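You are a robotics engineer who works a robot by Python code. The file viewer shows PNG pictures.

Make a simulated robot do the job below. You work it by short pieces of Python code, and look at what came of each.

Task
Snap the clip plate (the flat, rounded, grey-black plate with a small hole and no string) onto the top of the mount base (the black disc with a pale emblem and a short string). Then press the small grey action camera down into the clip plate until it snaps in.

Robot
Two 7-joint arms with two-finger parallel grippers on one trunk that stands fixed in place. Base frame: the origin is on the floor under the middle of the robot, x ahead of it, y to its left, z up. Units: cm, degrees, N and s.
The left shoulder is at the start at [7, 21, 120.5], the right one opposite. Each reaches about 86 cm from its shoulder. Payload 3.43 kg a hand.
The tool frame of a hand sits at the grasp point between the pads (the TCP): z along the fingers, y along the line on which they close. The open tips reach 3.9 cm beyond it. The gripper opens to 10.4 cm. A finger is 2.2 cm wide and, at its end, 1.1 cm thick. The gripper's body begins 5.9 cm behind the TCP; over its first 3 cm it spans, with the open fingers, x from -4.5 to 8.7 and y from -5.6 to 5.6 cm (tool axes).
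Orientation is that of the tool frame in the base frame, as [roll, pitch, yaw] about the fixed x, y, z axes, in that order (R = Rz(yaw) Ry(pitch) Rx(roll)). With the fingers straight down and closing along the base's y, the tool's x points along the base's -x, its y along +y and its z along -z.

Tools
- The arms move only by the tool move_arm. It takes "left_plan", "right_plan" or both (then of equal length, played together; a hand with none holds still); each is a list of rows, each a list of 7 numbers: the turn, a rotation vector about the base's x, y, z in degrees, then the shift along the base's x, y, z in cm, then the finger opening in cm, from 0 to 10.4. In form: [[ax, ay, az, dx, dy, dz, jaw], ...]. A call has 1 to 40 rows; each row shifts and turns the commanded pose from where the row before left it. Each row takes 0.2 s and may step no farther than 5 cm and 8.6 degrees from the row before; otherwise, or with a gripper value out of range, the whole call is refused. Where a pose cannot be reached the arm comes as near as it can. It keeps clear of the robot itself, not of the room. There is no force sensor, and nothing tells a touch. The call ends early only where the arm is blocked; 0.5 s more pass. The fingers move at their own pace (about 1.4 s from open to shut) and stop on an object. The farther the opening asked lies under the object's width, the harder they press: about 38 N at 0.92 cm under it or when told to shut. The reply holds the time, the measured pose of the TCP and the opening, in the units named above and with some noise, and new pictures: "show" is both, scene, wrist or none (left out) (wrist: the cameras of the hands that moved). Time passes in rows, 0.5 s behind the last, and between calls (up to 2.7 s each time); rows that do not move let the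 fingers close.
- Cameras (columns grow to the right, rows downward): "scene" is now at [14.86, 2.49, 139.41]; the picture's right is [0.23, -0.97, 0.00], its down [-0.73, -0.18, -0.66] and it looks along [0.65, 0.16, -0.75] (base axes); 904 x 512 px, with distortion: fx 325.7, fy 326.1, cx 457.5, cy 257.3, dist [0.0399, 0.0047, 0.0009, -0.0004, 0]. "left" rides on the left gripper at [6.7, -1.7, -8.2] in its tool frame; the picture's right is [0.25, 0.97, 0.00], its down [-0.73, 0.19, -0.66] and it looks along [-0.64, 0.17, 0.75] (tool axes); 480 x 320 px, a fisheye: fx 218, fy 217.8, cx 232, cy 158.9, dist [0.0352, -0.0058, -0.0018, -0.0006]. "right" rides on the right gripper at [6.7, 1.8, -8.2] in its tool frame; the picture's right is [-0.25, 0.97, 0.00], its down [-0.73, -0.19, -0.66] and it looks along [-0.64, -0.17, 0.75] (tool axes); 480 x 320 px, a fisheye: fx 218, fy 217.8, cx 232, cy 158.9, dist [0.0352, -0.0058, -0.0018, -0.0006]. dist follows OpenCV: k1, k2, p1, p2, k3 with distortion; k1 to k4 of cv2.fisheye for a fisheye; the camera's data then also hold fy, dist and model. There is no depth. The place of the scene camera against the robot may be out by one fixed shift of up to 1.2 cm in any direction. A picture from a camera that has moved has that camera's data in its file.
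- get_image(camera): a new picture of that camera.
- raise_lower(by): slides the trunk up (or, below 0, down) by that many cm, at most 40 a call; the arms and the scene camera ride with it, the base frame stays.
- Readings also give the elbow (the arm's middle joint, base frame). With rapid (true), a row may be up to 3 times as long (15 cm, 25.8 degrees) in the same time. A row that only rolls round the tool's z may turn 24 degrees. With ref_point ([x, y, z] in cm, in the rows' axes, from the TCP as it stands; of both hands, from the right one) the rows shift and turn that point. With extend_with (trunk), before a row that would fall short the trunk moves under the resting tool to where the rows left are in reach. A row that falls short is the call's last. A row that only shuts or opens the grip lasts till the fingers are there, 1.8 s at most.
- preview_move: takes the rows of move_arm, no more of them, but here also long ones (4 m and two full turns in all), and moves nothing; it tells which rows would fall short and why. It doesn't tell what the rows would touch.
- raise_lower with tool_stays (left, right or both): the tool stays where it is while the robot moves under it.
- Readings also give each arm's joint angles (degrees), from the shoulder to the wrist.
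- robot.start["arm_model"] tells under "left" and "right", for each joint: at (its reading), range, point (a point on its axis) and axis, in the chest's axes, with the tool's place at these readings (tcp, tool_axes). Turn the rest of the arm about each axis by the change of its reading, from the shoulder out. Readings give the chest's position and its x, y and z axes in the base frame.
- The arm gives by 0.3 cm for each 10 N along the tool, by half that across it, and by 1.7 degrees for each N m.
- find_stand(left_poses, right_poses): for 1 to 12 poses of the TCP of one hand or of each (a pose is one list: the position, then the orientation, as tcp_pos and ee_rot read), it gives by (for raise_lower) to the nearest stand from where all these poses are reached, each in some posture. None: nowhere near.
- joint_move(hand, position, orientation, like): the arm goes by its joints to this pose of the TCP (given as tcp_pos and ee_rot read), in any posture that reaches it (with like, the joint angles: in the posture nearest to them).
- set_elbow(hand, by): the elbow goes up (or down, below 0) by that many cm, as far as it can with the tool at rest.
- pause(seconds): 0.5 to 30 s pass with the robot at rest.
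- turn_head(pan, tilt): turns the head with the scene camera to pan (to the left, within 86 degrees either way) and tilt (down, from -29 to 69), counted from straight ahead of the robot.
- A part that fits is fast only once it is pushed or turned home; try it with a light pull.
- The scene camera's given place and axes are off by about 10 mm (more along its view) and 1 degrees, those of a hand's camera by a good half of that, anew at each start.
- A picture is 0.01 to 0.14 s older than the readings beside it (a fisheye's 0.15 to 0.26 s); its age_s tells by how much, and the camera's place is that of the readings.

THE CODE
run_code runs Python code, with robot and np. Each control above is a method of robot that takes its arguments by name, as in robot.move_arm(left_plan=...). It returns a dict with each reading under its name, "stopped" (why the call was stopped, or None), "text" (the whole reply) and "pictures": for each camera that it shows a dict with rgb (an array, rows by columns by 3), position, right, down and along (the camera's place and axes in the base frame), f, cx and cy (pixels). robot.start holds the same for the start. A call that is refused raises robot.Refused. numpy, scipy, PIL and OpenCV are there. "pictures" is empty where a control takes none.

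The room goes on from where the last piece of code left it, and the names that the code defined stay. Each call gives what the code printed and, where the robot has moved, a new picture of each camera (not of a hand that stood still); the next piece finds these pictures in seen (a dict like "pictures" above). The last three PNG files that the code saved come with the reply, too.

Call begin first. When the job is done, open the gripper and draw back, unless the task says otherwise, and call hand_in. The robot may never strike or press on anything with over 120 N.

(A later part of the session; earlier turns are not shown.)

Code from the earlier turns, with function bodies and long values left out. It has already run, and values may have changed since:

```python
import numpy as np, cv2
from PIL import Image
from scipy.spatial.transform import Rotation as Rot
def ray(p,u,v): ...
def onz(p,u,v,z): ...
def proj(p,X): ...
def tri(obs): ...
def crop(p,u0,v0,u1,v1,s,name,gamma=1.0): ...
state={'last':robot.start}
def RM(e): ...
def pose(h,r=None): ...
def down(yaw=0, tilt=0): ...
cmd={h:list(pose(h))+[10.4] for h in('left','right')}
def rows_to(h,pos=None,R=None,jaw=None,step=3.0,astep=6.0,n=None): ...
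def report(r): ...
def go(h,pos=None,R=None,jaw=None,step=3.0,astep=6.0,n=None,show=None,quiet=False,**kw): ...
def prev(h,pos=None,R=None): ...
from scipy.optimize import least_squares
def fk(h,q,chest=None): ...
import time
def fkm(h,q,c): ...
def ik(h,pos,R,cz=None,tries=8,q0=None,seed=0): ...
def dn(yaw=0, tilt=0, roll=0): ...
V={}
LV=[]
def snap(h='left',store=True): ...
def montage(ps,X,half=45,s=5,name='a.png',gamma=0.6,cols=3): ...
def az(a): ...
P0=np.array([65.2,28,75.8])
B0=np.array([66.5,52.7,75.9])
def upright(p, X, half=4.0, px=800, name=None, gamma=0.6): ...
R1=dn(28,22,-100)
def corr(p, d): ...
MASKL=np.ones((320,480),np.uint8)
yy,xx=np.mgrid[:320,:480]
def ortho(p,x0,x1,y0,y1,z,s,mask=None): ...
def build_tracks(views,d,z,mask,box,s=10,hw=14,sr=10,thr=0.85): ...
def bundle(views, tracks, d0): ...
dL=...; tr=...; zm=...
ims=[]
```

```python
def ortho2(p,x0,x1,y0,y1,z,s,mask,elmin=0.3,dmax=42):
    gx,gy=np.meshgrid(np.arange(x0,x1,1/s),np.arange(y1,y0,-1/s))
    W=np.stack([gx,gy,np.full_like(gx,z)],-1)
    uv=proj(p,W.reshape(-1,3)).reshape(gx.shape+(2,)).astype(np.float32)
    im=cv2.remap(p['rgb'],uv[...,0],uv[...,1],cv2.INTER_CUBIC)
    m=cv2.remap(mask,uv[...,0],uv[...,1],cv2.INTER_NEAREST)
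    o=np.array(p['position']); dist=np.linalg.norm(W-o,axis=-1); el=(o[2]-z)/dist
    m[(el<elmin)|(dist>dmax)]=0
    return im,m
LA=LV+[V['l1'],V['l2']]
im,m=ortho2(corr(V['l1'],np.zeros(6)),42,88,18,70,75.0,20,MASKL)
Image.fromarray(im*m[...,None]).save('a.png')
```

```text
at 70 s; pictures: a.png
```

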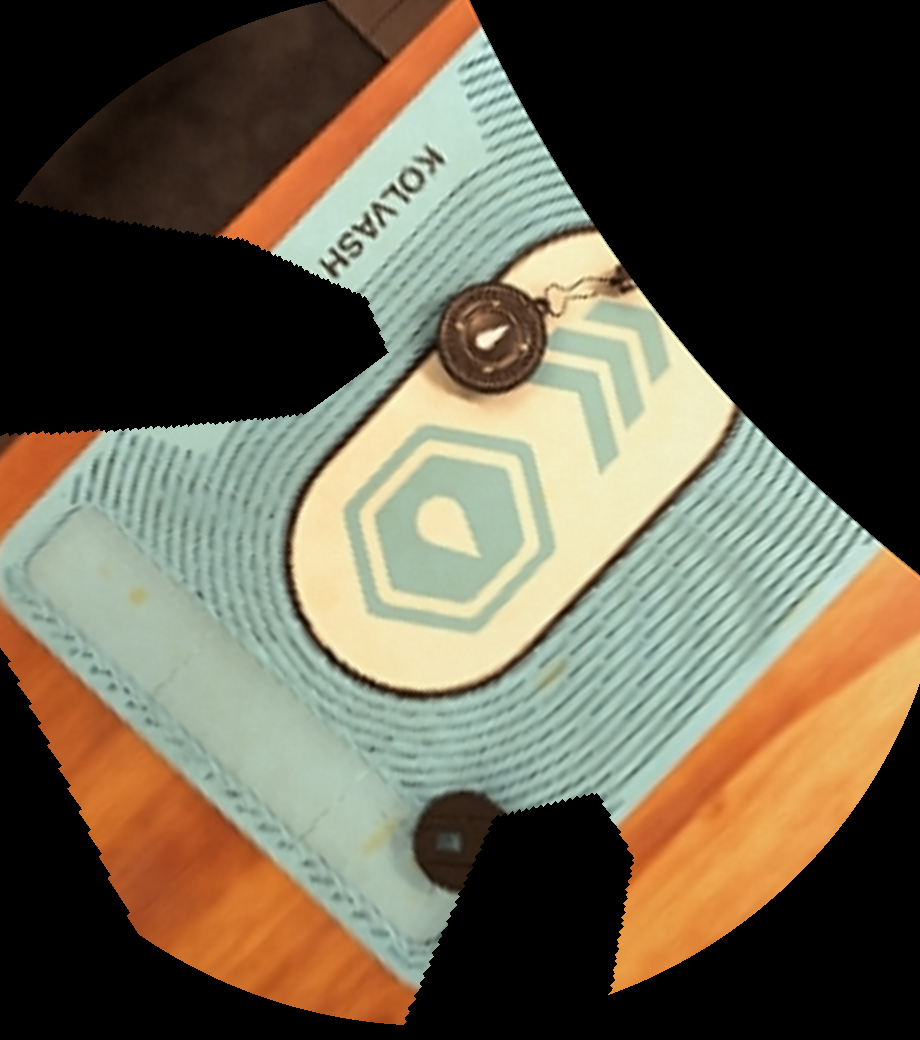

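```python
seeds_px=[(425,440),(515,450),(540,545),(470,615),(378,600),(355,505),(435,520),(470,548),(600,375),(620,345),(640,320),(608,455),(635,415),(425,165),(400,195),(372,228),(340,258),(138,595),(550,675),(378,835)]
seeds=[np.array([42+u/20,70-v/20]) for u,v in seeds_px]+[np.array(a) for a in[(55.5,53.7),(53.5,51.7),(51.5,49.7),(63.5,21.2),(66,24)]]
def tracks2(views,d,z,mask,seeds,s=10,hw=13,sr=12,thr=0.8,box=(38,92,12,76),chan=0):
    x0,x1,y0,y1=box; cs=[corr(p,d) for p in views]
    O=[ortho2(c,x0,x1,y0,y1,z,s,mask) for c in cs]
    G=[cv2.GaussianBlur(o[0][...,chan].astype(np.float32),(0,0),0.8) for o in O]
    M=[cv2.erode(o[1],np.ones((2*hw+1,2*hw+1),np.uint8),borderValue=0) for o in O]
    out=[]
    for sd in seeds:
        u=int(round((sd[0]-x0)*s));v=int(round((y1-sd[1])*s)); X=np.array([x0+u/s,y1-v/s,z])
        vis=[j for j in range(len(views)) if M[j][v,u]]
        if len(vis)<3: continue
        def q(j):
            e=np.array(cs[j]['position'])-X; D=np.linalg.norm(e); return e[2]/D**2*(G[j][v-hw:v+hw+1,u-hw:u+hw+1].std()>6)
        i=max(vis,key=q); T=G[i][v-hw:v+hw+1,u-hw:u+hw+1]; tr=[(i,)+tuple(proj(cs[i],X)[0])]
        for j in vis:
            if j==i: continue
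            Wn=G[j][v-hw-sr:v+hw+sr+1,u-hw-sr:u+hw+sr+1]
            c=cv2.matchTemplate(Wn,T,cv2.TM_CCOEFF_NORMED); b,a=np.unravel_index(c.argmax(),c.shape)
            if c[b,a]<thr or min(a,b)==0 or max(a,b)==2*sr: continue
            da=0.5*(c[b,a-1]-c[b,a+1])/(c[b,a-1]-2*c[b,a]+c[b,a+1]); db=0.5*(c[b-1,a]-c[b+1,a])/(c[b-1,a]-2*c[b,a]+c[b+1,a])
            Xj=np.array([x0+(u+a+da-sr)/s,y1-(v+b+db-sr)/s,z]); tr.append((j,)+tuple(proj(cs[j],Xj)[0]))
        if len(tr)>=3: out.append((X,tr))
    return out
dL=np.zeros(6); zm=75.0
for it in range(4):
    tr=tracks2(LA,dL,zm,MASKL,seeds,sr=14 if it==0 else 8)
    dL,X=bundle(LA,tr,dL); zm=np.median(X[:,2]); print('z',zm,X[:,2].round(2))
```

```text
n 22 170 med err 0.8 d [-0.931  0.148 -0.124  0.013  0.138 -0.251] sd [0.072 0.07  0.047 0.029 0.042 0.028]
per view [(10, 1.41), (6, 1.36), (8, 0.6), (11, 0.31), (2, 9.1), (4, 1.44), (1, 1.34), (12, 0.73), (9, 1.35), (6, 1.51), (13, 0.52), (7, 0.92), (14, 2.05), (11, 0.74), (16, 0.59), (11, 1.52), (17, 0.51), (12, 1.06)]
z 76.28050998328874 [76.26 76.33 76.32 76.26 76.28 76.31 76.31 76.31 76.32 76.33 76.6  76.36
 76.35 76.19 76.2  76.17 76.17 76.23 76.11 75.82 76.15 76.28]
n 22 168 med err 0.91 d [-0.988  0.175 -0.142 -0.003  0.146 -0.312] sd [0.071 0.066 0.047 0.027 0.041 0.026]
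per view [(9, 1.38), (5, 1.07), (8, 0.44), (9, 0.31), (2, 1.38), (4, 0.18), (5, 1.71), (11, 0.81), (10, 1.48), (8, 1.12), (13, 0.63), (8, 0.95), (13, 1.96), (9, 0.79), (14, 0.77), (11, 1.31), (16, 0.44), (13, 0.72)]
z 76.29740576094736 [76.3  76.29 76.36 76.32 76.29 76.37 76.37 76.35 76.36 76.38 76.46 76.38
 76.44 76.23 76.2  76.21 76.23 75.92 76.14 75.94 76.22 76.17]
n 22 169 med err 0.86 d [-0.963  0.201 -0.115 -0.018  0.155 -0.306] sd [0.07  0.064 0.046 0.027 0.041 0.025]
per view [(9, 1.35), (5, 1.05), (8, 0.48), (9, 0.33), (2, 1.22), (4, 0.12), (5, 1.46), (11, 0.69), (10, 1.34), (8, 1.08), (13, 0.62), (8, 1.13), (13, 1.95), (9, 0.72), (14, 0.5), (11, 1.51), (17, 0.49), (13, 0.97)]
z 76.28958866189788 [76.29 76.26 76.35 76.31 76.29 76.36 76.37 76.34 76.35 76.37 76.45 76.37
 76.44 76.23 76.2  76.22 76.24 76.15 76.13 75.95 76.25 76.18]
n 22 169 med err 0.92 d [-0.978  0.189 -0.121 -0.011  0.144 -0.3  ] sd [0.071 0.065 0.047 0.027 0.041 0.026]
per view [(9, 1.27), (5, 1.24), (8, 0.49), (9, 0.25), (2, 1.33), (4, 0.16), (5, 1.75), (11, 0.75), (10, 1.43), (8, 1.1), (13, 0.63), (8, 1.02), (13, 1.87), (9, 0.72), (14, 0.56), (11, 1.44), (17, 0.53), (13, 0.92)]
z 76.28384224541148 [76.28 76.27 76.35 76.31 76.29 76.35 76.35 76.33 76.35 76.36 76.44 76.37
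 76.43 76.22 76.19 76.2  76.23 76.21 76.14 75.93 76.25 76.18]
at 70 s; pictures: none, as the robot has not moved
```

```python
def corr(p,d):
    q=dict(p); A=np.stack([p['right'],p['down'],p['along']],1).astype(float)
    U,_,Vt=np.linalg.svd(A); A=U@Vt
    q['position']=np.array(p['position'])+A@np.array(d[3:6])
    B=A@Rot.from_rotvec(d[:3],degrees=True).as_matrix()
    q['right'],q['down'],q['along']=B[:,0],B[:,1],B[:,2]
    if len(d)>6:
        q['f']=p['f']*(1+d[6]/100); q['fy']=p['fy']*(1+d[6]/100); q['cx']=p['cx']+d[7]; q['cy']=p['cy']+d[8]
        k=np.array(p['dist'],float).copy(); k[0]+=d[9]/100; q['dist']=k
    return q
def full_bundle(views,tracks,d0,intr=False,pv=None,planar=None,verbose=True):
    nv=len(views); nt=len(tracks)
    obs=[[] for _ in views]
    for k,(X,tr) in enumerate(tracks):
        for j,u,v in tr: obs[j].append((k,u,v))
    obs=[np.array(o).reshape(-1,3) for o in obs]
    nd=10 if intr else 6
    def unpack(x):
        d=x[:nd]; X=x[nd:nd+3*nt].reshape(-1,3); e=x[nd+3*nt:].reshape(-1,6) if pv else None
        return d,X,e
    def cams(d,e):
        cs=[corr(p,d) for p in views]
        if pv: cs=[corr(c,e[j]) for j,c in enumerate(cs)]
        return cs
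    def rep(x):
        d,X,e=unpack(x); cs=cams(d,e)
        return [proj(cs[j],X[o[:,0].astype(int)])-o[:,1:] if len(o) else np.zeros((0,2)) for j,o in enumerate(obs)]
    def res(x):
        d,X,e=unpack(x); r=np.vstack(rep(x)); n=np.linalg.norm(r,axis=1)+1e-9
        r=r*(np.sqrt(np.log1p((n/0.6)**2))*0.6/n)[:,None]/0.4
        out=[r.ravel(),d[:6]/0.6]
        if intr: out.append(d[6:]/[2,3,3,2])
        if pv: out.append((e/np.r_[[pv[0]]*3,[pv[1]]*3]).ravel())
        if planar is not None: out.append((X[planar,2]-X[planar,2].mean())/0.05)
        return np.concatenate(out)
    d0=np.r_[d0,np.zeros(4)][:nd]
    X0=np.array([tri([(corr(views[j],d0),u,v) for j,u,v in tr])[0] for X,tr in tracks])
    o=least_squares(res,np.r_[d0,X0.ravel(),np.zeros(6*nv if pv else 0)],max_nfev=40)
    d,X,e=unpack(o.x); r=rep(o.x); sd=np.sqrt(np.diag(np.linalg.inv(o.jac.T@o.jac)))
    if verbose:
        print('cost',round(o.cost,1),'med',np.median(np.linalg.norm(np.vstack(r),axis=1)).round(2),'d',d.round(2),'sd',sd[:nd].round(2),'z',np.median(X[:,2]).round(2),'sdz',sd[nd+2].round(2))
        print([tuple(np.median(a,0).round(1).tolist()) for a in r if len(a)])
    return d,X,e
t=time.time()
d1,X1,_=full_bundle(LA,tr,dL)
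d2,X2,_=full_bundle(LA,tr,dL,intr=True)
d3,X3,e3=full_bundle(LA,tr,dL,pv=(0.15,0.05))
print(e3.round(2)); print(time.time()-t)
```

```text
cost 238.3 med 0.91 d [-0.97  0.23 -0.03 -0.03  0.15 -0.32] sd [0.06 0.06 0.04 0.02 0.04 0.02] z 76.28 sdz 0.05
[(1.0, 1.5), (-0.1, -0.4), (-0.3, -0.3), (-0.1, -0.4), (-1.4, 0.2), (-0.1, 0.0), (1.1, -0.7), (0.2, 0.3), (0.5, 1.4), (-0.9, 0.0), (-0.7, -0.0), (0.8, -0.7), (-0.4, -2.0), (-0.1, -0.6), (-0.2, 0.4), (0.5, -1.3), (-0.3, 0.4), (0.9, 0.0)]
cost 220.3 med 0.79 d [-0.03  0.65  0.1  -0.01 -0.01 -0.4   1.06  1.83 -4.6  -1.06] sd [0.19 0.31 0.05 0.03 0.04 0.05 0.25 1.26 0.87 0.18] z 76.22 sdz 0.05
[(1.4, 1.3), (0.2, -0.3), (-0.1, -0.3), (-0.1, -0.1), (-1.3, 0.1), (-0.0, 0.1), (0.4, -0.5), (0.2, 0.2), (0.2, 1.5), (-1.1, 0.4), (-0.8, 0.0), (0.5, -0.2), (-0.4, -1.3), (0.0, -0.3), (-0.0, 0.3), (0.3, -0.9), (-0.3, 0.1), (0.8, 0.3)]
cost 72.1 med 0.21 d [-0.62  0.42 -0.11 -0.11  0.31 -0.33] sd [0.09 0.09 0.08 0.03 0.07 0.06] z 76.39 sdz 0.09
[(0.1, -0.0), (0.1, -0.1), (-0.0, -0.1), (0.0, 0.0), (-0.4, 0.2), (0.1, 0.0), (0.0, -0.0), (-0.0, 0.0), (0.0, 0.0), (-0.1, 0.0), (-0.0, 0.1), (0.0, -0.0), (-0.0, -0.1), (-0.0, -0.0), (0.0, 0.0), (0.1, -0.0), (0.0, -0.1), (-0.0, 0.1)]
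[[-0.14  0.13  0.03  0.01  0.03  0.05]
 [ 0.1  -0.07  0.06 -0.   -0.03 -0.03]
 [ 0.08 -0.06 -0.03 -0.01 -0.03 -0.03]
 [-0.01  0.03 -0.01  0.    0.01 -0.01]
 [-0.05 -0.11 -0.   -0.04  0.02  0.01]
 [-0.03 -0.03  0.11  0.01  0.01  0.  ]
 [ 0.05  0.12 -0.06  0.02 -0.02 -0.05]
 [-0.09  0.01  0.08  0.01  0.03  0.03]
 [-0.24  0.06 -0.06  0.    0.06  0.03]
 [ 0.   -0.13  0.   -0.03  0.   -0.01]
 [-0.03 -0.08 -0.08 -0.04 -0.01  0.04]
 [ 0.15  0.14 -0.04  0.03 -0.04 -0.01]
 [ 0.26 -0.09  0.04 -0.02 -0.08 -0.04]
 [ 0.06 -0.   -0.02  0.   -0.02  0.03]
 [-0.1  -0.04  0.06 -0.02  0.04 -0.  ]
 [ 0.14  0.1   0.05  0.03 -0.03 -0.02]
 [-0.16 -0.06 -0.13 -0.01  0.05 -0.02]
 [-0.02  0.11  0.    0.05  0.01  0.03]]
58.90383791923523
at 70 s; pictures: none, as the robot has not moved
```

```python
dL=d3.copy()
LC=[corr(corr(p,dL),e3[j]) for j,p in enumerate(LA)]
# nominal hand-eye
HE={}
def he_from(ps):
    Rs=[];ts=[]
    for p in ps:
        t,R=p['tcp']; A=np.stack([p['right'],p['down'],p['along']],1)
        Rs.append(R.inv()*Rot.from_matrix(A)); ts.append(R.inv().apply(np.array(p['position'])-t))
    Rs=Rot.concatenate(Rs); m=Rs.mean()
    print('spread',(Rs*m.inv()).as_rotvec(degrees=True).std(0),np.std(ts,0),np.mean(ts,0)); return np.mean(ts,0),m
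HE['left']=he_from(LV)
def toolcam(h,p,d,t=np.zeros(3),R=Rot.identity()):
    q=dict(p); A=(R*HE[h][1]).as_matrix(); q['position']=t+R.apply(HE[h][0]); q['right'],q['down'],q['along']=A[:,0],A[:,1],A[:,2]
    return corr(q,d)
def overlay(p,pts,box,s,name,gamma=0.7,cols=None,lines=()):
    u0,v0,u1,v1=box; im=p['rgb'][v0:v1,u0:u1]; im=(255*(im/255.)**gamma).astype(np.uint8)
    im=cv2.resize(im,None,fx=s,fy=s,interpolation=cv2.INTER_CUBIC)
    if len(pts):
      for i,(u,v) in enumerate(proj(p,pts)):
        cv2.circle(im,(int((u-u0+.5)*s),int((v-v0+.5)*s)),3,(255,0,0) if cols is None else cols[i],-1)
    for L,c in lines:
        uv=((proj(p,L)-[u0-.5,v0-.5])*s*16).astype(np.int32); cv2.polylines(im,[uv],False,c,1,cv2.LINE_AA,4)
    if name: Image.fromarray(im).save(name)
    return im
tips=np.array([[x,y,3.9] for x in(-1.1,1.1) for y in(-6.3,-5.2,5.2,6.3)])
a=overlay(toolcam('left',LV[1],dL),tips,(90,50,380,200),4,None); b=overlay(toolcam('left',LV[1],np.zeros(6)),tips,(90,50,380,200),4,None)
Image.fromarray(np.vstack([a,b])).save('a.png')
ims=[(255*(ortho(LC[j],62.5,70.5,48.7,56.7,77.1,50)/255.)**0.6).astype(np.uint8) for j in range(10,16)]
Image.fromarray(np.vstack([np.hstack(ims[:3]),np.hstack(ims[3:])])).save('b.png')
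ims=[(255*(ortho(LC[j],61.5,69.5,24,32,76.9,50)/255.)**0.6).astype(np.uint8) for j in range(0,6)]
Image.fromarray(np.vstack([np.hstack(ims[:3]),np.hstack(ims[3:])])).save('c.png')
```

```text
spread [0.07687391 0.07693696 0.0848051 ] [0.15646062 0.08305446 0.0758851 ] [ 6.71674876 -1.8080069  -8.1485891 ]
at 70 s; pictures: a.png, b.png, c.png
```

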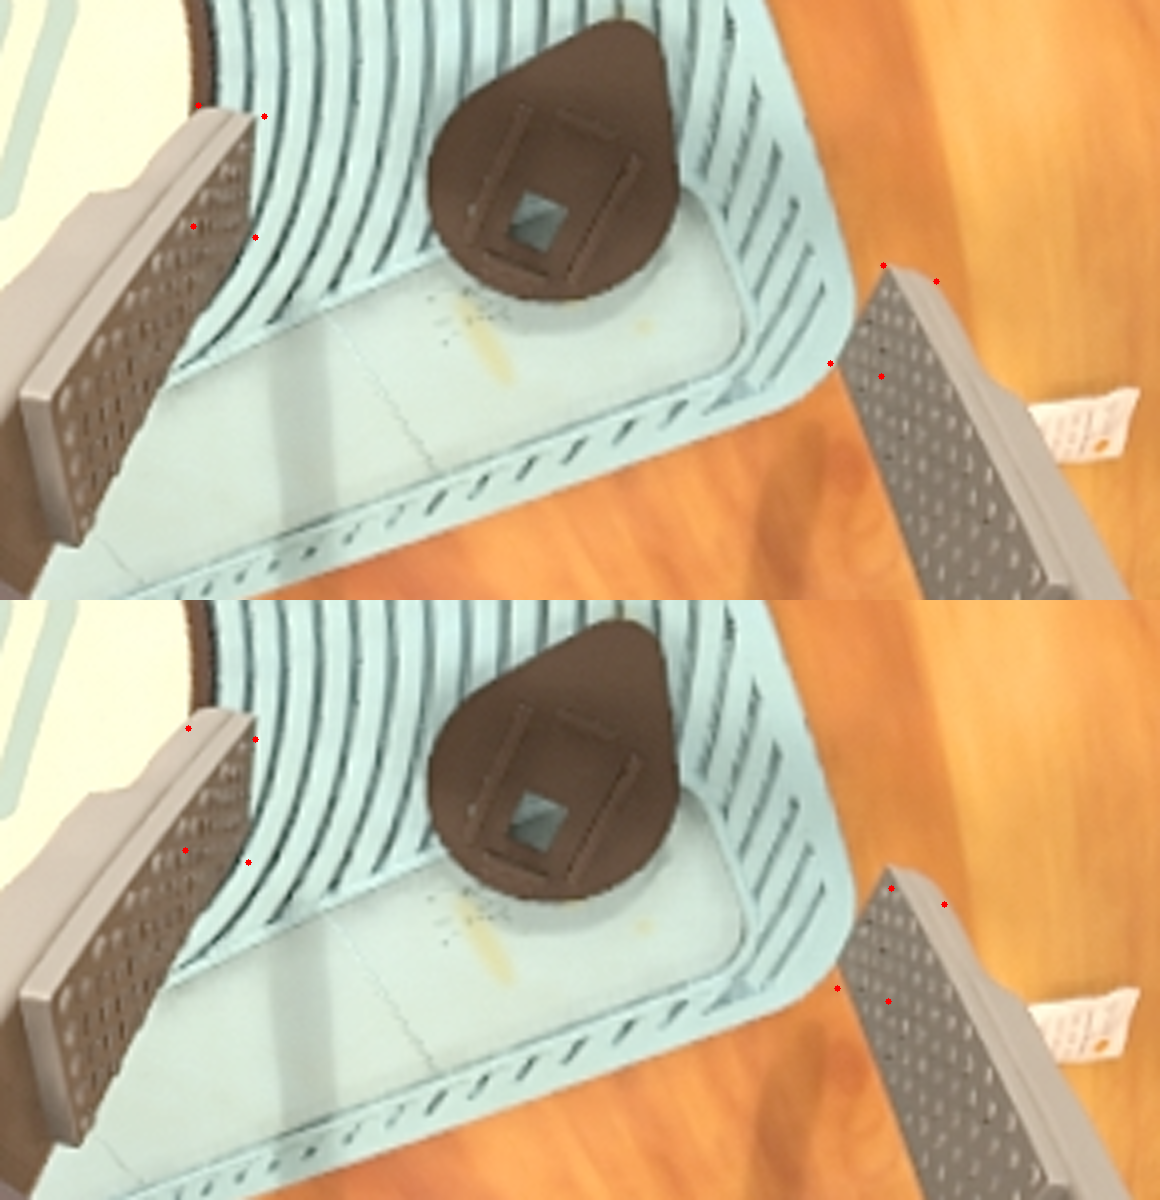

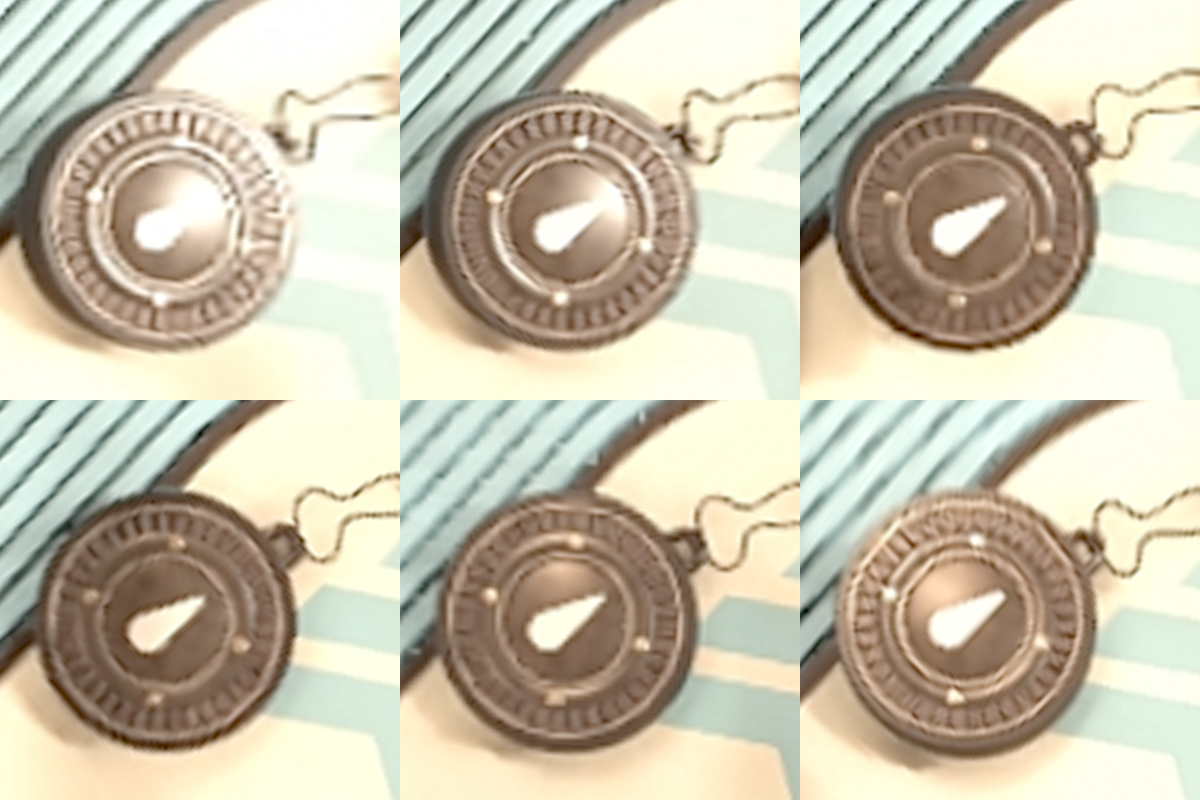

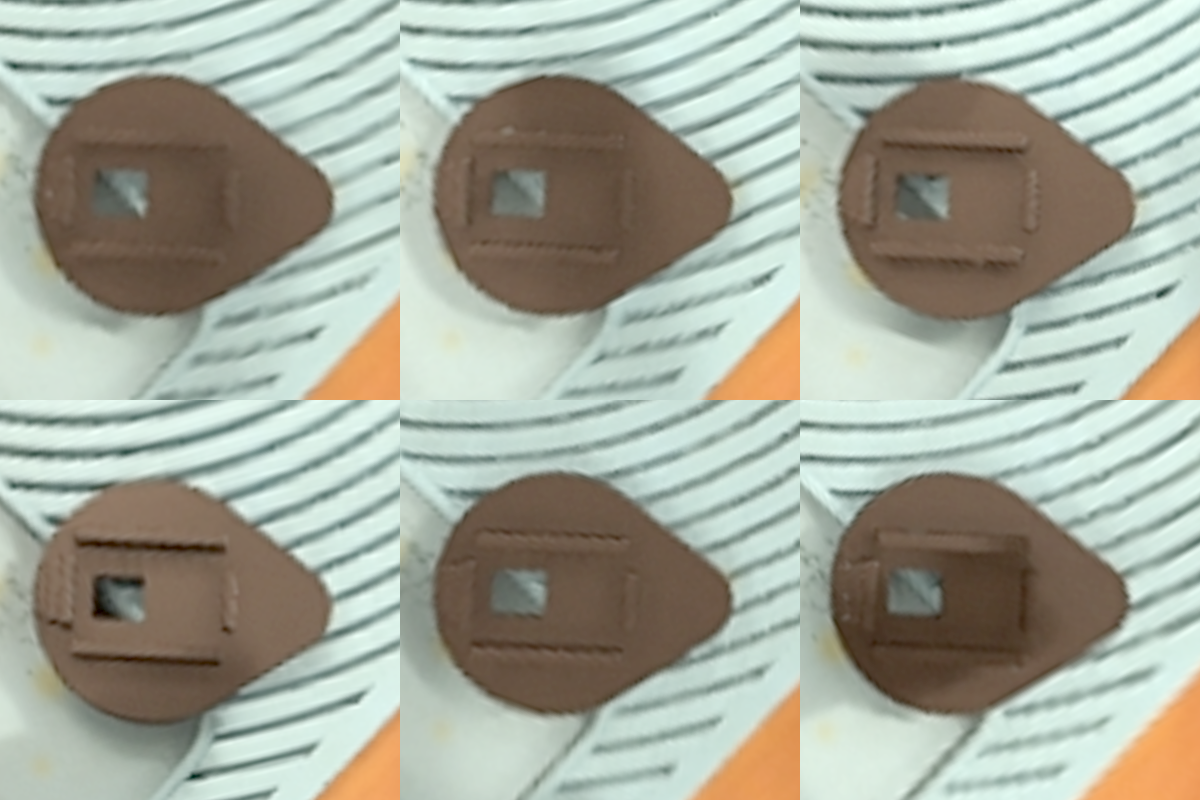

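```python
for p in LV:
    t,R=p['tcp']; print((R.apply(R.inv().apply(np.array(p['position'])-t)-[6.7,-1.7,-8.2])).round(2),end=' ')
print()
rs=[robot.pause(seconds=0.5) for _ in range(6)]
for r in rs: print(r['left_tcp_pos'],r['left_ee_rot'],r['left_finger_gap'],r['chest position'])
for _ in range(4):
    p=robot.get_image(camera='left')['pictures']['left']; print(p['position'],p['along'],p['right'])
state['last']=rs[-1]
LB=[toolcam('left',p,np.zeros(6),*p['tcp']) for p in LV]
tr16=[(X,[o for o in t if o[0]<16]) for X,t in tr]; tr16=[t for t in tr16 if len(t[1])>=3]
full_bundle(LB,tr16,dL);full_bundle(LV,tr16,dL);
```

```text
[0.18 0.21 0.09] [-0.15  0.22 -0.15] [ 0.03  0.11 -0.16] [ 0.11  0.09 -0.14] [-0.03  0.17 -0.11] [-0.21  0.12 -0.12] [-0.02 -0.22  0.12] [-0.15 -0.02 -0.09] [-0.25 -0.19 -0.11] [-0.   -0.03 -0.11] [-0.16  0.17  0.02] [-0.09 -0.01 -0.02] [-0.11 -0.01 -0.05] [-0.13  0.15 -0.03] [-0.08  0.13 -0.15] [-0.11  0.23 -0.06] 
[65.59, 51.86, 84.49] [-158.2, 1.9, -66.5] 10.42 [0.47, 0.23, 107.38]
[65.59, 51.86, 84.49] [-158.2, 1.9, -66.5] 10.42 [0.47, 0.23, 107.38]
[65.59, 51.86, 84.49] [-158.2, 1.9, -66.5] 10.42 [0.47, 0.23, 107.38]
[65.59, 51.86, 84.49] [-158.2, 1.9, -66.5] 10.42 [0.47, 0.23, 107.38]
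[65.59, 51.86, 84.49] [-158.2, 1.9, -66.5] 10.42 [0.47, 0.23, 107.38]
[65.59, 51.86, 84.49] [-158.2, 1.9, -66.5] 10.42 [0.47, 0.23, 107.38]
[66.89 45.09 92.45] [-0.145   0.6582 -0.7388] [-0.7283 -0.5764 -0.3706]
[66.89 45.09 92.45] [-0.145   0.6582 -0.7388] [-0.7283 -0.5764 -0.3706]
[66.89 45.09 92.45] [-0.145   0.6582 -0.7388] [-0.7283 -0.5764 -0.3706]
[66.89 45.09 92.45] [-0.145   0.6582 -0.7388] [-0.7283 -0.5764 -0.3706]
cost 140.9 med 0.59 d [-0.17  0.13  0.15  0.01  0.42 -0.16] sd [0.07 0.06 0.03 0.02 0.03 0.02] z 76.33 sdz 0.05
[(0.0, -0.0), (-0.1, 0.3), (-0.4, -0.2), (-0.1, -0.1), (-1.2, 0.7), (-0.1, -0.2), (-0.9, 0.2), (0.4, -0.6), (-1.6, -0.4), (-0.8, -0.2), (0.4, 0.4), (0.6, 0.6), (0.1, -0.1), (0.1, -0.1), (-0.3, 0.2), (0.2, 0.0)]
cost 182.8 med 0.7 d [-0.52  0.3   0.15 -0.07  0.17 -0.21] sd [0.08 0.06 0.04 0.03 0.04 0.02] z 76.14 sdz 0.05
[(1.4, 2.3), (0.2, 0.0), (-0.3, -0.3), (-0.0, -0.1), (-1.2, 0.2), (-0.3, 0.1), (0.8, -2.4), (0.1, 0.1), (0.8, 1.6), (-0.4, -0.1), (-0.5, 0.3), (0.4, -0.1), (-0.5, -1.2), (0.2, -0.0), (-0.1, 0.6), (0.3, -0.7)]
at 73 s; pictures: scene
```

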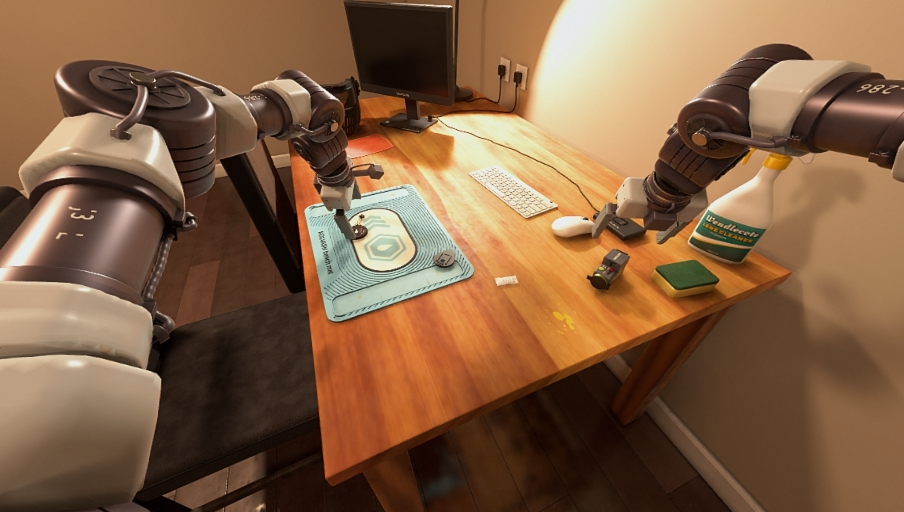

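```python
dL,XL,eL=full_bundle(LB,tr16,dL,pv=(0.12,0.05))
LC=[corr(corr(p,dL),eL[j]) for j,p in enumerate(LB)]
def cal(p,h='left'): return toolcam(h,p,dL if h=='left' else dR,*p['tcp'])
go('right',[66,-12,98],dn(10,25))
go('right',[48,-28,98],dn(0,15))
go('left',[64,48,92],dn(20,22,0),astep=8)
go('left',[64,15,96],dn(-5,25))
prev('left',[71,-6,93],dn(-22,30))
```

```text
cost 59.5 med 0.2 d [-0.47  0.18  0.16 -0.03  0.25 -0.15] sd [0.09 0.09 0.08 0.03 0.07 0.06] z 76.24 sdz 0.09
[(0.0, 0.0), (0.1, 0.1), (0.0, -0.0), (0.1, -0.0), (-0.5, 0.2), (-0.0, -0.0), (0.0, 0.1), (0.0, -0.0), (0.0, -0.0), (-0.1, -0.0), (0.1, 0.1), (0.0, 0.1), (0.1, -0.0), (0.1, -0.0), (-0.0, 0.1), (-0.0, -0.0)]
right at [ 65.97 -12.19  98.16] [-180.0, -24.8, 9.8] gap 10.42 err [-0.03 -0.19  0.16] [-0.03  0.2  -0.2 ] J [120.3, 19.3, -113.8, 80.3, -65.3, 10.7, -36.9]
right at [ 47.95 -28.12  98.22] [-180.0, -15.1, 0.2] gap 10.42 err [-0.05 -0.12  0.22] [ 0.  -0.1  0.2] J [139.3, 47.8, -121.2, 118.9, -74.8, 17.0, -22.9]
left at [63.82 47.93 91.96] [-179.8, -22.1, 19.9] gap 10.42 err [-0.18 -0.07 -0.04] [ 0.21 -0.03 -0.02] J [111.7, 48.4, -110.5, 62.3, -74.4, 2.3, -56.4]
left at [63.82 14.71 96.04] [-179.8, -24.8, -4.9] gap 10.42 err [-0.18 -0.29  0.04] [0.2  0.18 0.18] J [117.2, 24.3, -108.8, 87.8, -70.4, 3.5, -30.8]
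every row is in reach
at 82 s; pictures: scene, right, left
```

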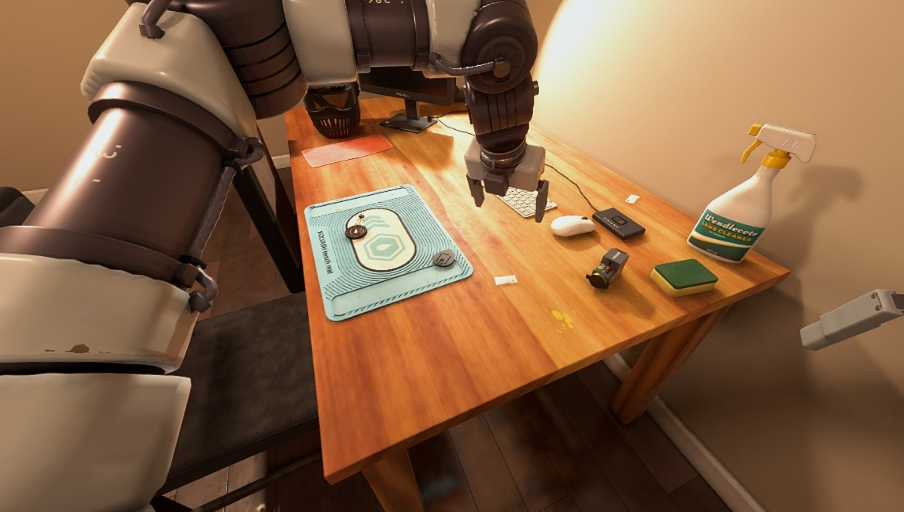

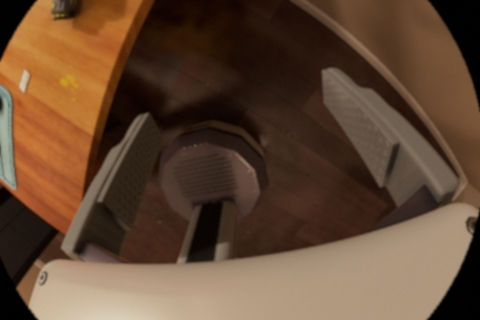

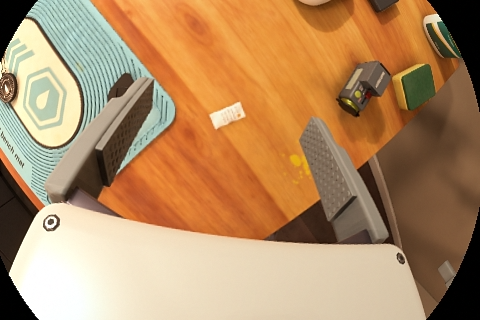

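```python
C0=np.array([72.5,-6.5,80.0]); CV=[]
CV.append(snap())
go('left',[71,-5.5,91],dn(-22,30)); CV.append(snap())
go('left',[70,-3,91],dn(-22,28,-70),astep=8); CV.append(snap())
go('left',[70,-5,91],dn(-22,28,70),astep=8); CV.append(snap())
montage([cal(p) for p in CV],C0,half=65,s=4,cols=2,gamma=0.75)
```

```text
left at [70.99 -5.71 91.  ] [-179.7, -29.8, -22.0] gap 10.42 err [-0.01 -0.21  0.  ] [0.32 0.09 0.15] J [107.1, -5.5, -111.7, 51.3, -57.7, 8.9, -48.6]
left at [69.91 -3.48 91.02] [153.7, -9.3, 50.3] gap 10.42 err [-0.09 -0.48  0.02] [0.2  0.15 0.16] J [100.8, -0.9, -91.5, 50.2, -71.2, -4.6, 9.5]
left at [69.99 -4.99 91.  ] [-153.4, -8.9, -94.2] gap 10.42 err [-0.01  0.01  0.  ] [ 0.34 -0.08 -0.01] J [113.6, -6.3, -127.0, 58.9, -46.1, 18.4, -106.0]
at 93 s; pictures: scene, left, a.png
```

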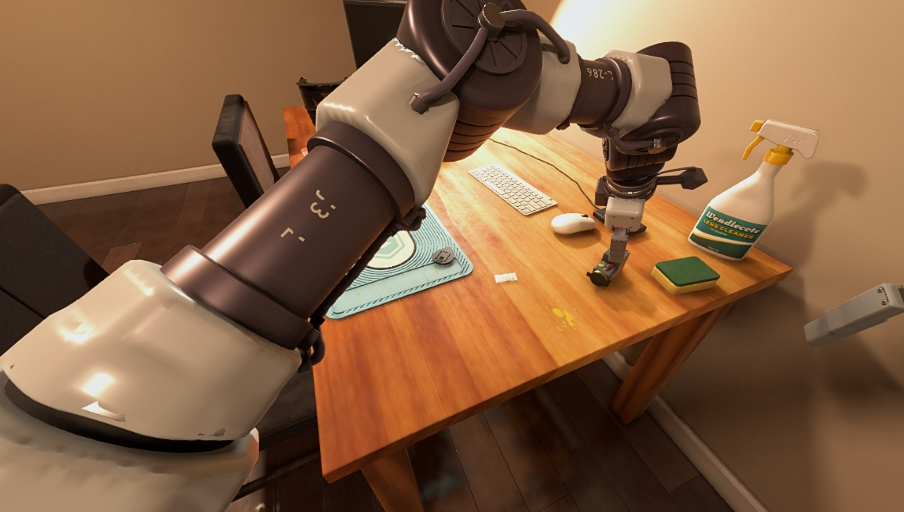

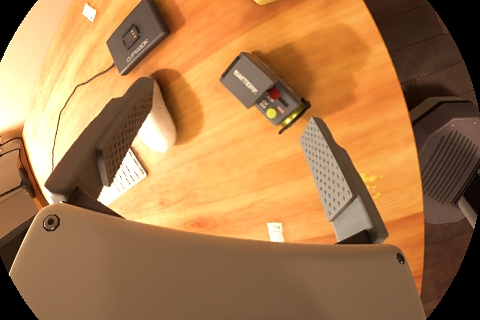

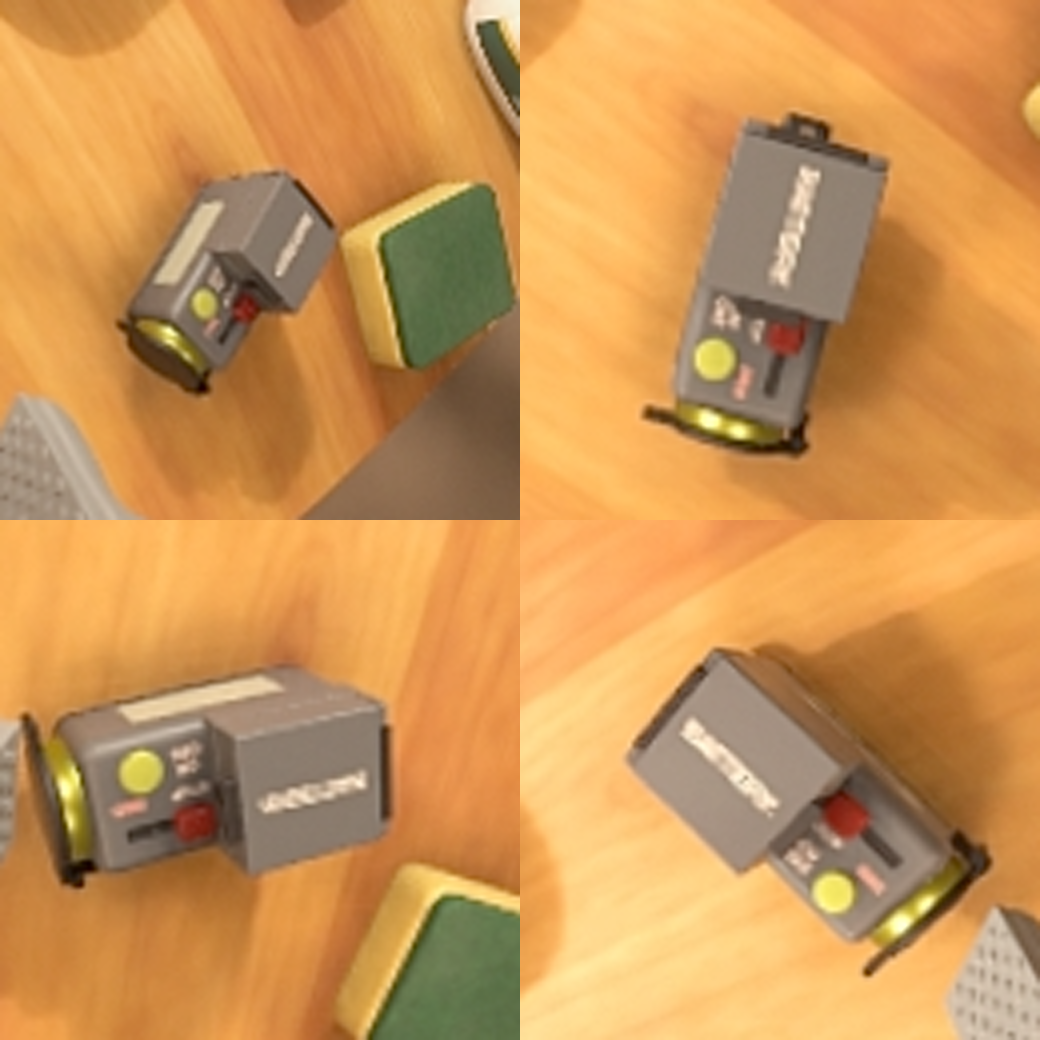

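```python
go('left',[64,4,93],dn(-22,20,0),astep=8)
go('left',[64,6,92],dn(-22,20,-90),astep=8)
go('left',[64,6,90],down(-60,30),astep=8); CV.append(snap())
prev('left',[68,3,82.5],down(-65,35))
```

```text
left at [63.76  3.97 92.88] [-179.4, -19.9, -22.0] gap 10.42 err [-0.24 -0.03 -0.12] [ 0.56 -0.12  0.2 ] J [113.0, 11.1, -107.3, 76.4, -68.4, 10.4, -44.0]
left at [63.83  6.18 92.06] [160.3, 0.2, 67.8] gap 10.42 err [-0.17  0.18  0.06] [-0.07  0.35 -0.2 ] J [109.6, 14.9, -102.1, 76.9, -72.0, 7.2, 41.9]
left at [63.84  5.92 89.78] [-179.6, 30.1, 120.1] gap 10.42 err [-0.16 -0.08 -0.22] [-0.26  0.25 -0.1 ] J [96.8, 25.2, -86.3, 77.8, -67.5, 7.9, 85.8]
every row is in reach
at 102 s; pictures: scene, left
```

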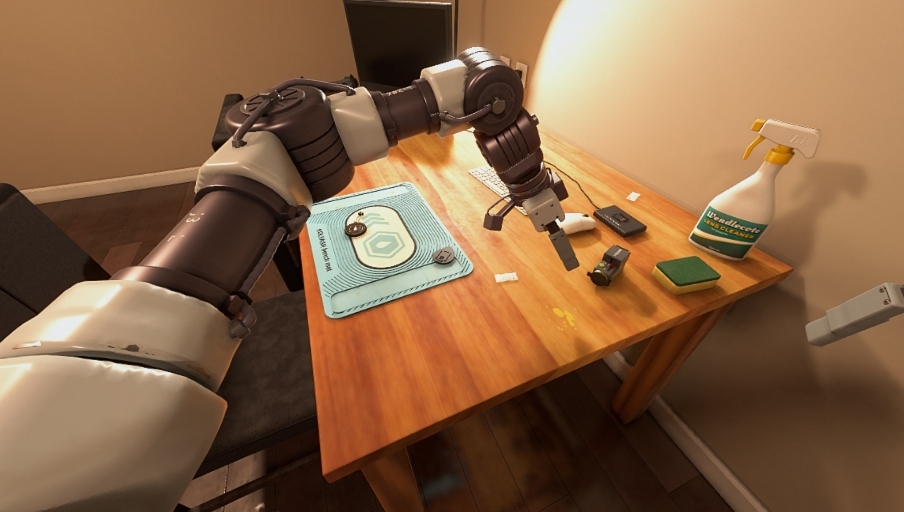

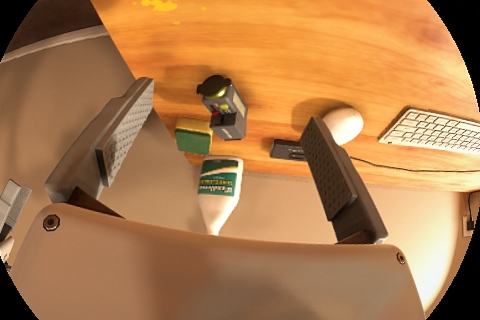

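```python
go('left',[68.5,4,83],down(-68,35)); CV.append(snap())
upright(cal(CV[-1]),C0+[0,0,-0.5],half=5.5,px=900,name='a.png',gamma=0.7);
upright(cal(CV[-2]),C0+[0,0,-0.5],half=5.5,px=900,name='b.png',gamma=0.7);
```

```text
left at [68.38  4.18 82.96] [-179.7, 35.0, 111.9] gap 10.42 err [-0.12  0.18 -0.04] [-0.09  0.23 -0.27] J [89.7, 18.6, -90.6, 58.5, -57.5, 16.0, 66.3]
at 104 s; pictures: scene, left, a.png, b.png
```

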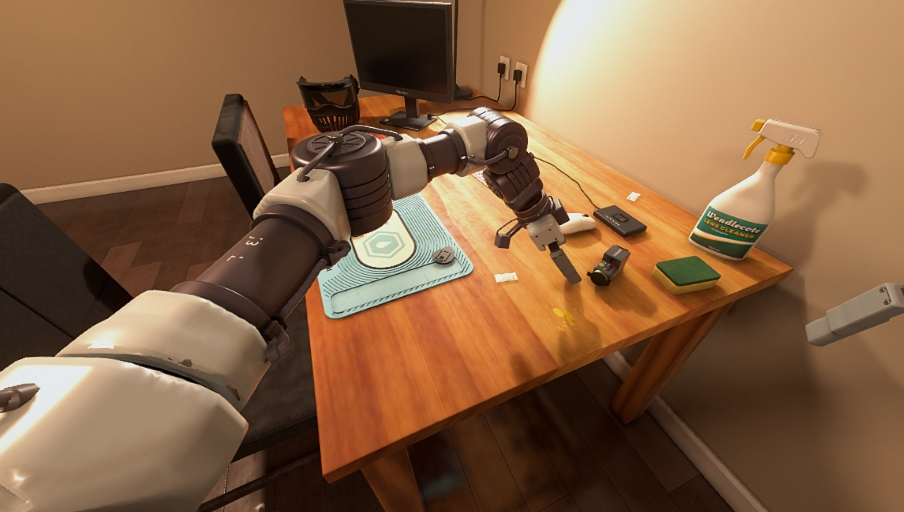

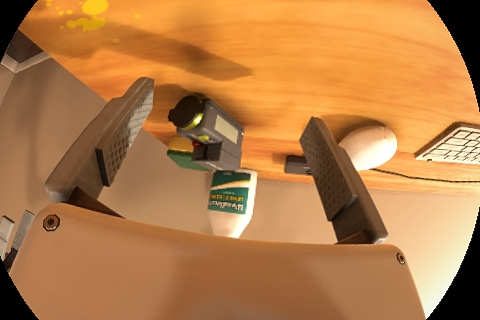

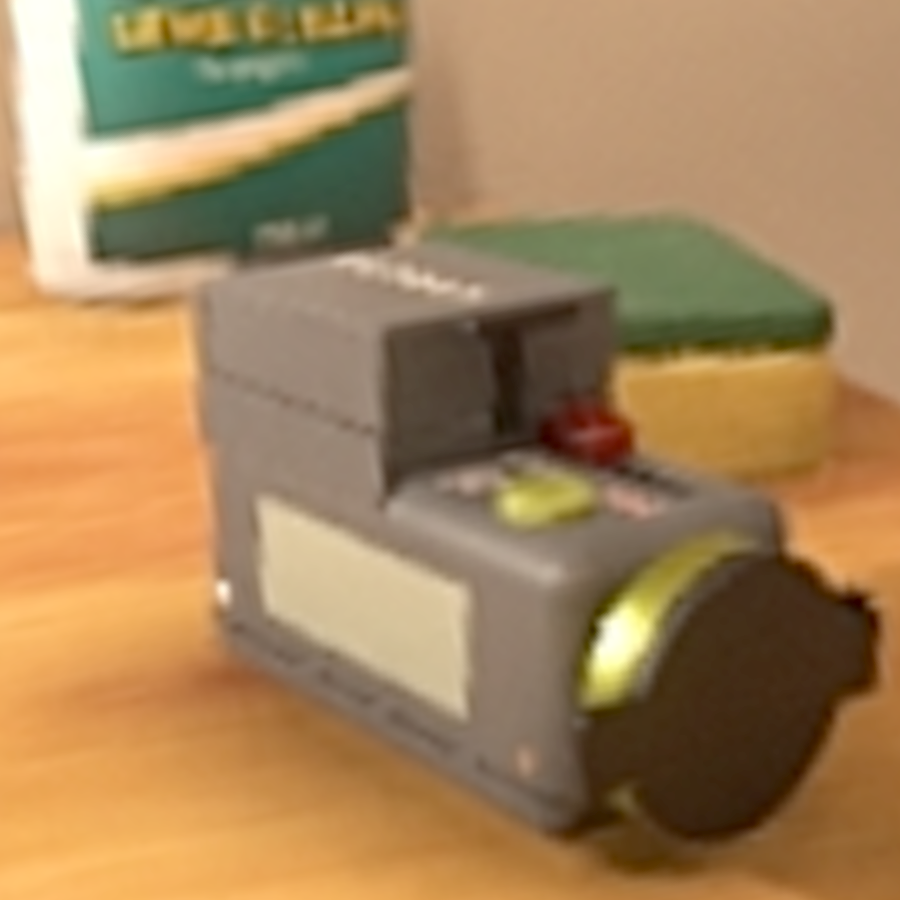

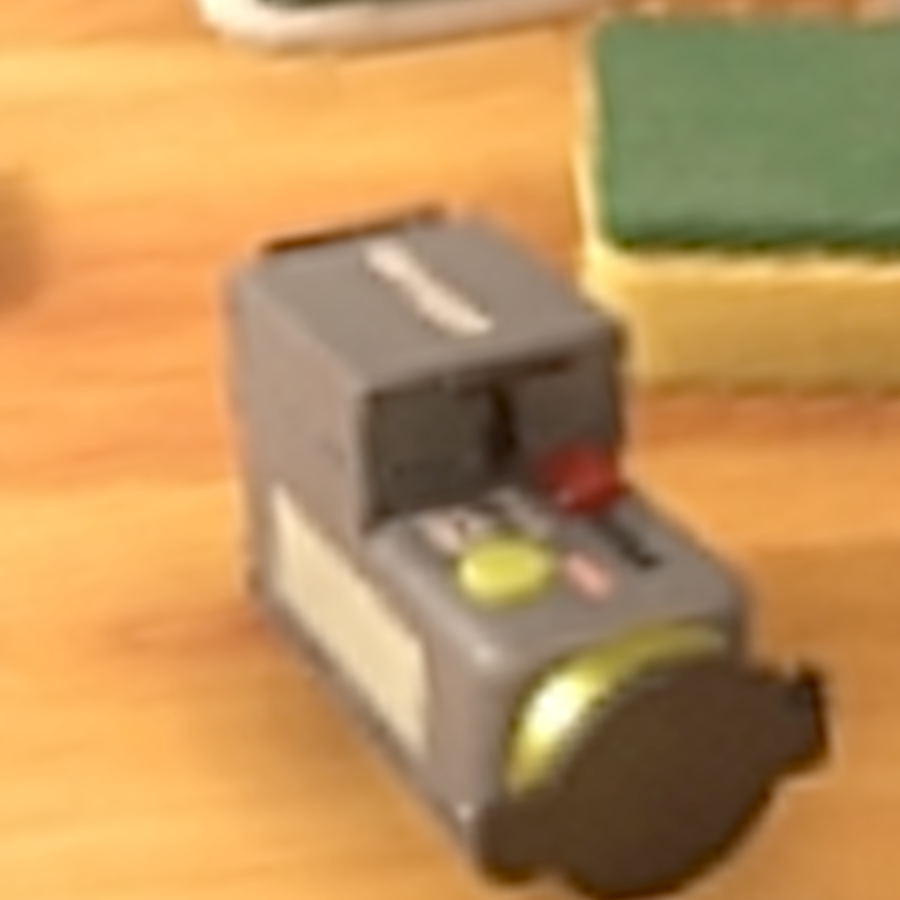

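```python
def m2p(p,X,half,s,x,y):
    u,v=np.round(proj(p,X)[0]); W=2*half*s
    return (p,u-half+((x%W)+.5)/s-.5,v-half+((y%W)+.5)/s-.5)
def u2p(p,X,half,px,x,y):
    o=np.array(p['position']); f=np.array(X,float)-o; f/=np.linalg.norm(f)
    r=np.cross(f,[0,0,1.]); r/=np.linalg.norm(r); d=np.cross(f,r)
    W=np.array(X)+(x/(px-1)*2-1)*half*r+(y/(px-1)*2-1)*half*d
    return (p,)+tuple(proj(p,W)[0])
cc=[cal(p) for p in CV]
M=lambda i,x,y:m2p(cc[i],C0,65,4,x,y); U=lambda i,x,y:u2p(cc[i],C0+[0,0,-.5],5.5,900,x,y)
F=dict(RL=[M(1,748,122),M(2,385,705),M(3,627,760),U(5,203,283),U(4,235,272)],
 RR=[M(1,888,160),M(2,392,835),M(3,722,650),U(4,465,212)],
 FL=[M(1,705,285),M(2,238,738),M(3,742,872),U(5,385,330),U(4,360,385)],
 FR=[M(1,843,322),M(2,248,873),M(3,850,768),U(5,612,290),U(4,620,325)],
 Y=[M(1,714,358),M(2,141,771),M(3,833,890),M(0,204,303),U(5,545,490),U(4,507,568)],
 Red=[M(1,786,336),M(2,193,823),M(3,846,816),U(5,590,420)],
 LabFB=[M(2,118,710),U(5,468,718),U(4,425,765)],LabFT=[M(2,135,724),U(5,468,585),U(4,420,655)],LabRB=[M(2,275,678),U(5,265,610)],LabRT=[M(2,287,692),U(5,255,492),U(4,275,483)])
FX={}
for k,o in F.items():
    FX[k],e=tri(o); print(k,FX[k].round(2),np.abs(e).max())
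a=(FX['RL']+FX['RR']-FX['FL']-FX['FR']); print('heading',np.degrees(np.arctan2(a[1],a[0])),np.linalg.norm(a)/2)
a=(FX['RL']+FX['FL']-FX['RR']-FX['FR']); print('side',np.degrees(np.arctan2(a[1],a[0]))-90,np.linalg.norm(a)/2)
a=FX['LabRT']-FX['LabFT']; print('label',np.degrees(np.arctan2(a[1],a[0])))
```

```text
RL [75.81 -6.12 81.27] 1.3
RR [74.41 -9.23 81.27] 1.3
FL [72.33 -4.49 81.4 ] 0.8
FR [70.83 -7.54 81.36] 1.1
Y [70.37 -4.4  79.77] 1.5
Red [70.64 -6.25 80.15] 1.1
LabFB [70.88 -3.78 77.26] 1.4
LabFT [70.89 -3.74 78.83] 1.4
LabRB [74.82 -5.77 77.23] 0.4
LabRT [74.54 -5.47 78.89] 0.9
heading -25.238777274352294 3.8989628566954404
side -25.193707718948104 3.400524120585297
label -25.234003809095938
at 104 s; pictures: none, as the robot has not moved
```

```python
go('left',[63,10,90],down(-68,30))
go('left',[60,24,92],down(-68,30))
hdC=-25.2; hood=(FX['RL']+FX['RR']+FX['FL']+FX['FR'])/4; print(hood)
RgR=dn(hdC,20); tipR=hood-1.3*az(hdC); tipR[2]=77.4
tcpR=tipR-3.9*RgR.apply([0,0,1]); print(tcpR)
prev('right',tcpR+[0,0,12],RgR)
print(ik('right',tcpR,RgR,q0=state['last']['right_joint angles'],tries=1))
```

```text
left at [62.91 10.07 89.88] [-179.8, 30.3, 111.9] gap 10.42 err [-0.09  0.07 -0.12] [-0.34  0.05 -0.2 ] J [97.7, 30.4, -88.5, 78.4, -67.3, 14.8, 74.8]
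left at [60.   24.19 91.99] [-179.7, 30.2, 111.9] gap 10.42 err [ 0.    0.19 -0.01] [-0.28  0.17 -0.25] J [103.0, 47.2, -92.6, 82.0, -71.1, 23.4, 63.2]
[73.34525782 -6.84551081 81.32285151]
[70.96205325 -5.72405986 81.06480122]
every row is in reach
[(11.0, [96.0, -12.0, -126.0, 30.0, -68.0, 16.0, -17.0], [42.0, -11.0, 109.0])]
at 107 s; pictures: scene, left
```

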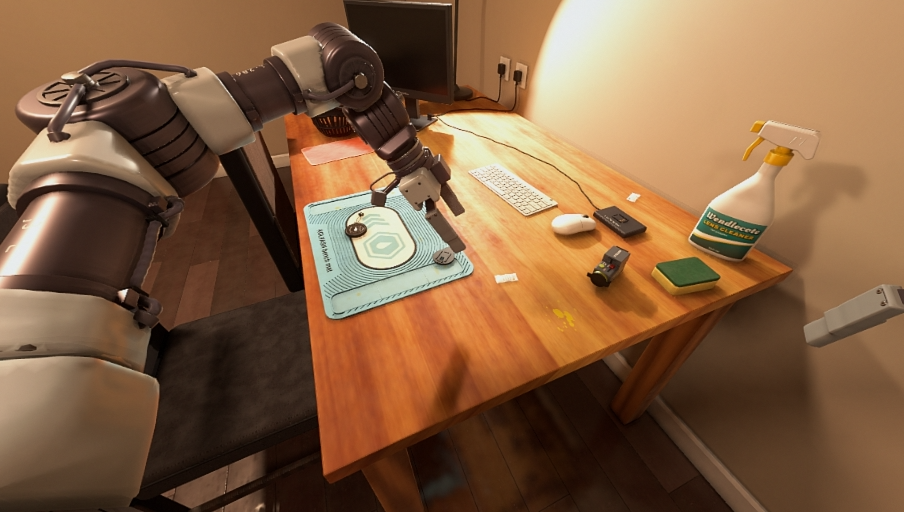

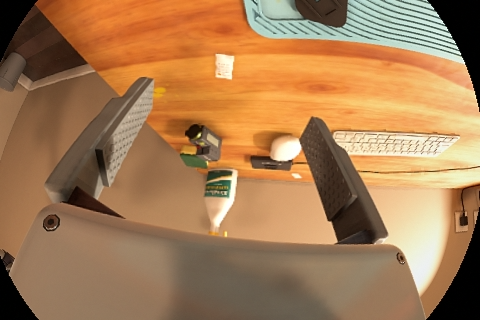

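```python
def shift(h,d=(0,0,0),rv=(0,0,0),jaw=None,n=1,quiet=False,**kw):
    p,R,j=cmd[h]
    return go(h,p+np.array(d,float),Rot.from_rotvec(rv,degrees=True)*R,jaw,n=n,quiet=quiet,**kw)
def goto(h,pos,R,jaw=None,it=2,tol=0.06,**kw):
    pos=np.array(pos,float); p,Rr=pose(h)
    off=cmd[h][0]-p
    if np.linalg.norm(off)>0.5: off=off*0
    r=go(h,pos+off,R,jaw,quiet=True,**kw)
    for _ in range(it):
        if r['stopped']: break
        p,Rr=pose(h); e=pos-p; er=(R*Rr.inv()).as_rotvec(degrees=True)
        if np.linalg.norm(e)<tol and np.linalg.norm(er)<0.35: break
        if np.linalg.norm(e)>0.8: print('big error',e); break
        r=shift(h,e,er*0.7,quiet=True)
    p,Rr=pose(h); print(h,'at',p,'gap',r[h+'_finger_gap'],'err',(p-pos).round(2),(Rr*R.inv()).as_rotvec(degrees=True).round(2),'J',r[h+'_joint angles'])
    return r
go('right',[62,-12,98],dn(-10,20),jaw=7.0)
go('right',tcpR+[0,0,13],RgR); snap('right')
goto('right',tcpR+[0,0,6.5],RgR); snap('right');
```

```text
right at [ 61.7  -12.36  98.04] [-179.8, -19.7, -10.0] gap 7.0 err [-0.3  -0.36  0.04] [0.24 0.26 0.07] J [126.1, 14.8, -118.4, 84.6, -70.5, 16.8, -11.9]
right at [70.83 -5.83 94.16] [-179.9, -20.0, -25.3] gap 7.0 err [-0.13 -0.11  0.1 ] [ 0.08 -0.04 -0.07] J [112.7, -13.5, -138.6, 34.3, -68.9, 37.1, -14.0]
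right at [71.02 -5.71 87.5 ] gap 7.0 err [ 0.06  0.01 -0.06] [-0.  -0.  -0.1] J [106.8, -11.0, -133.9, 38.5, -65.9, 27.0, -10.5]
at 115 s; pictures: scene, right
```

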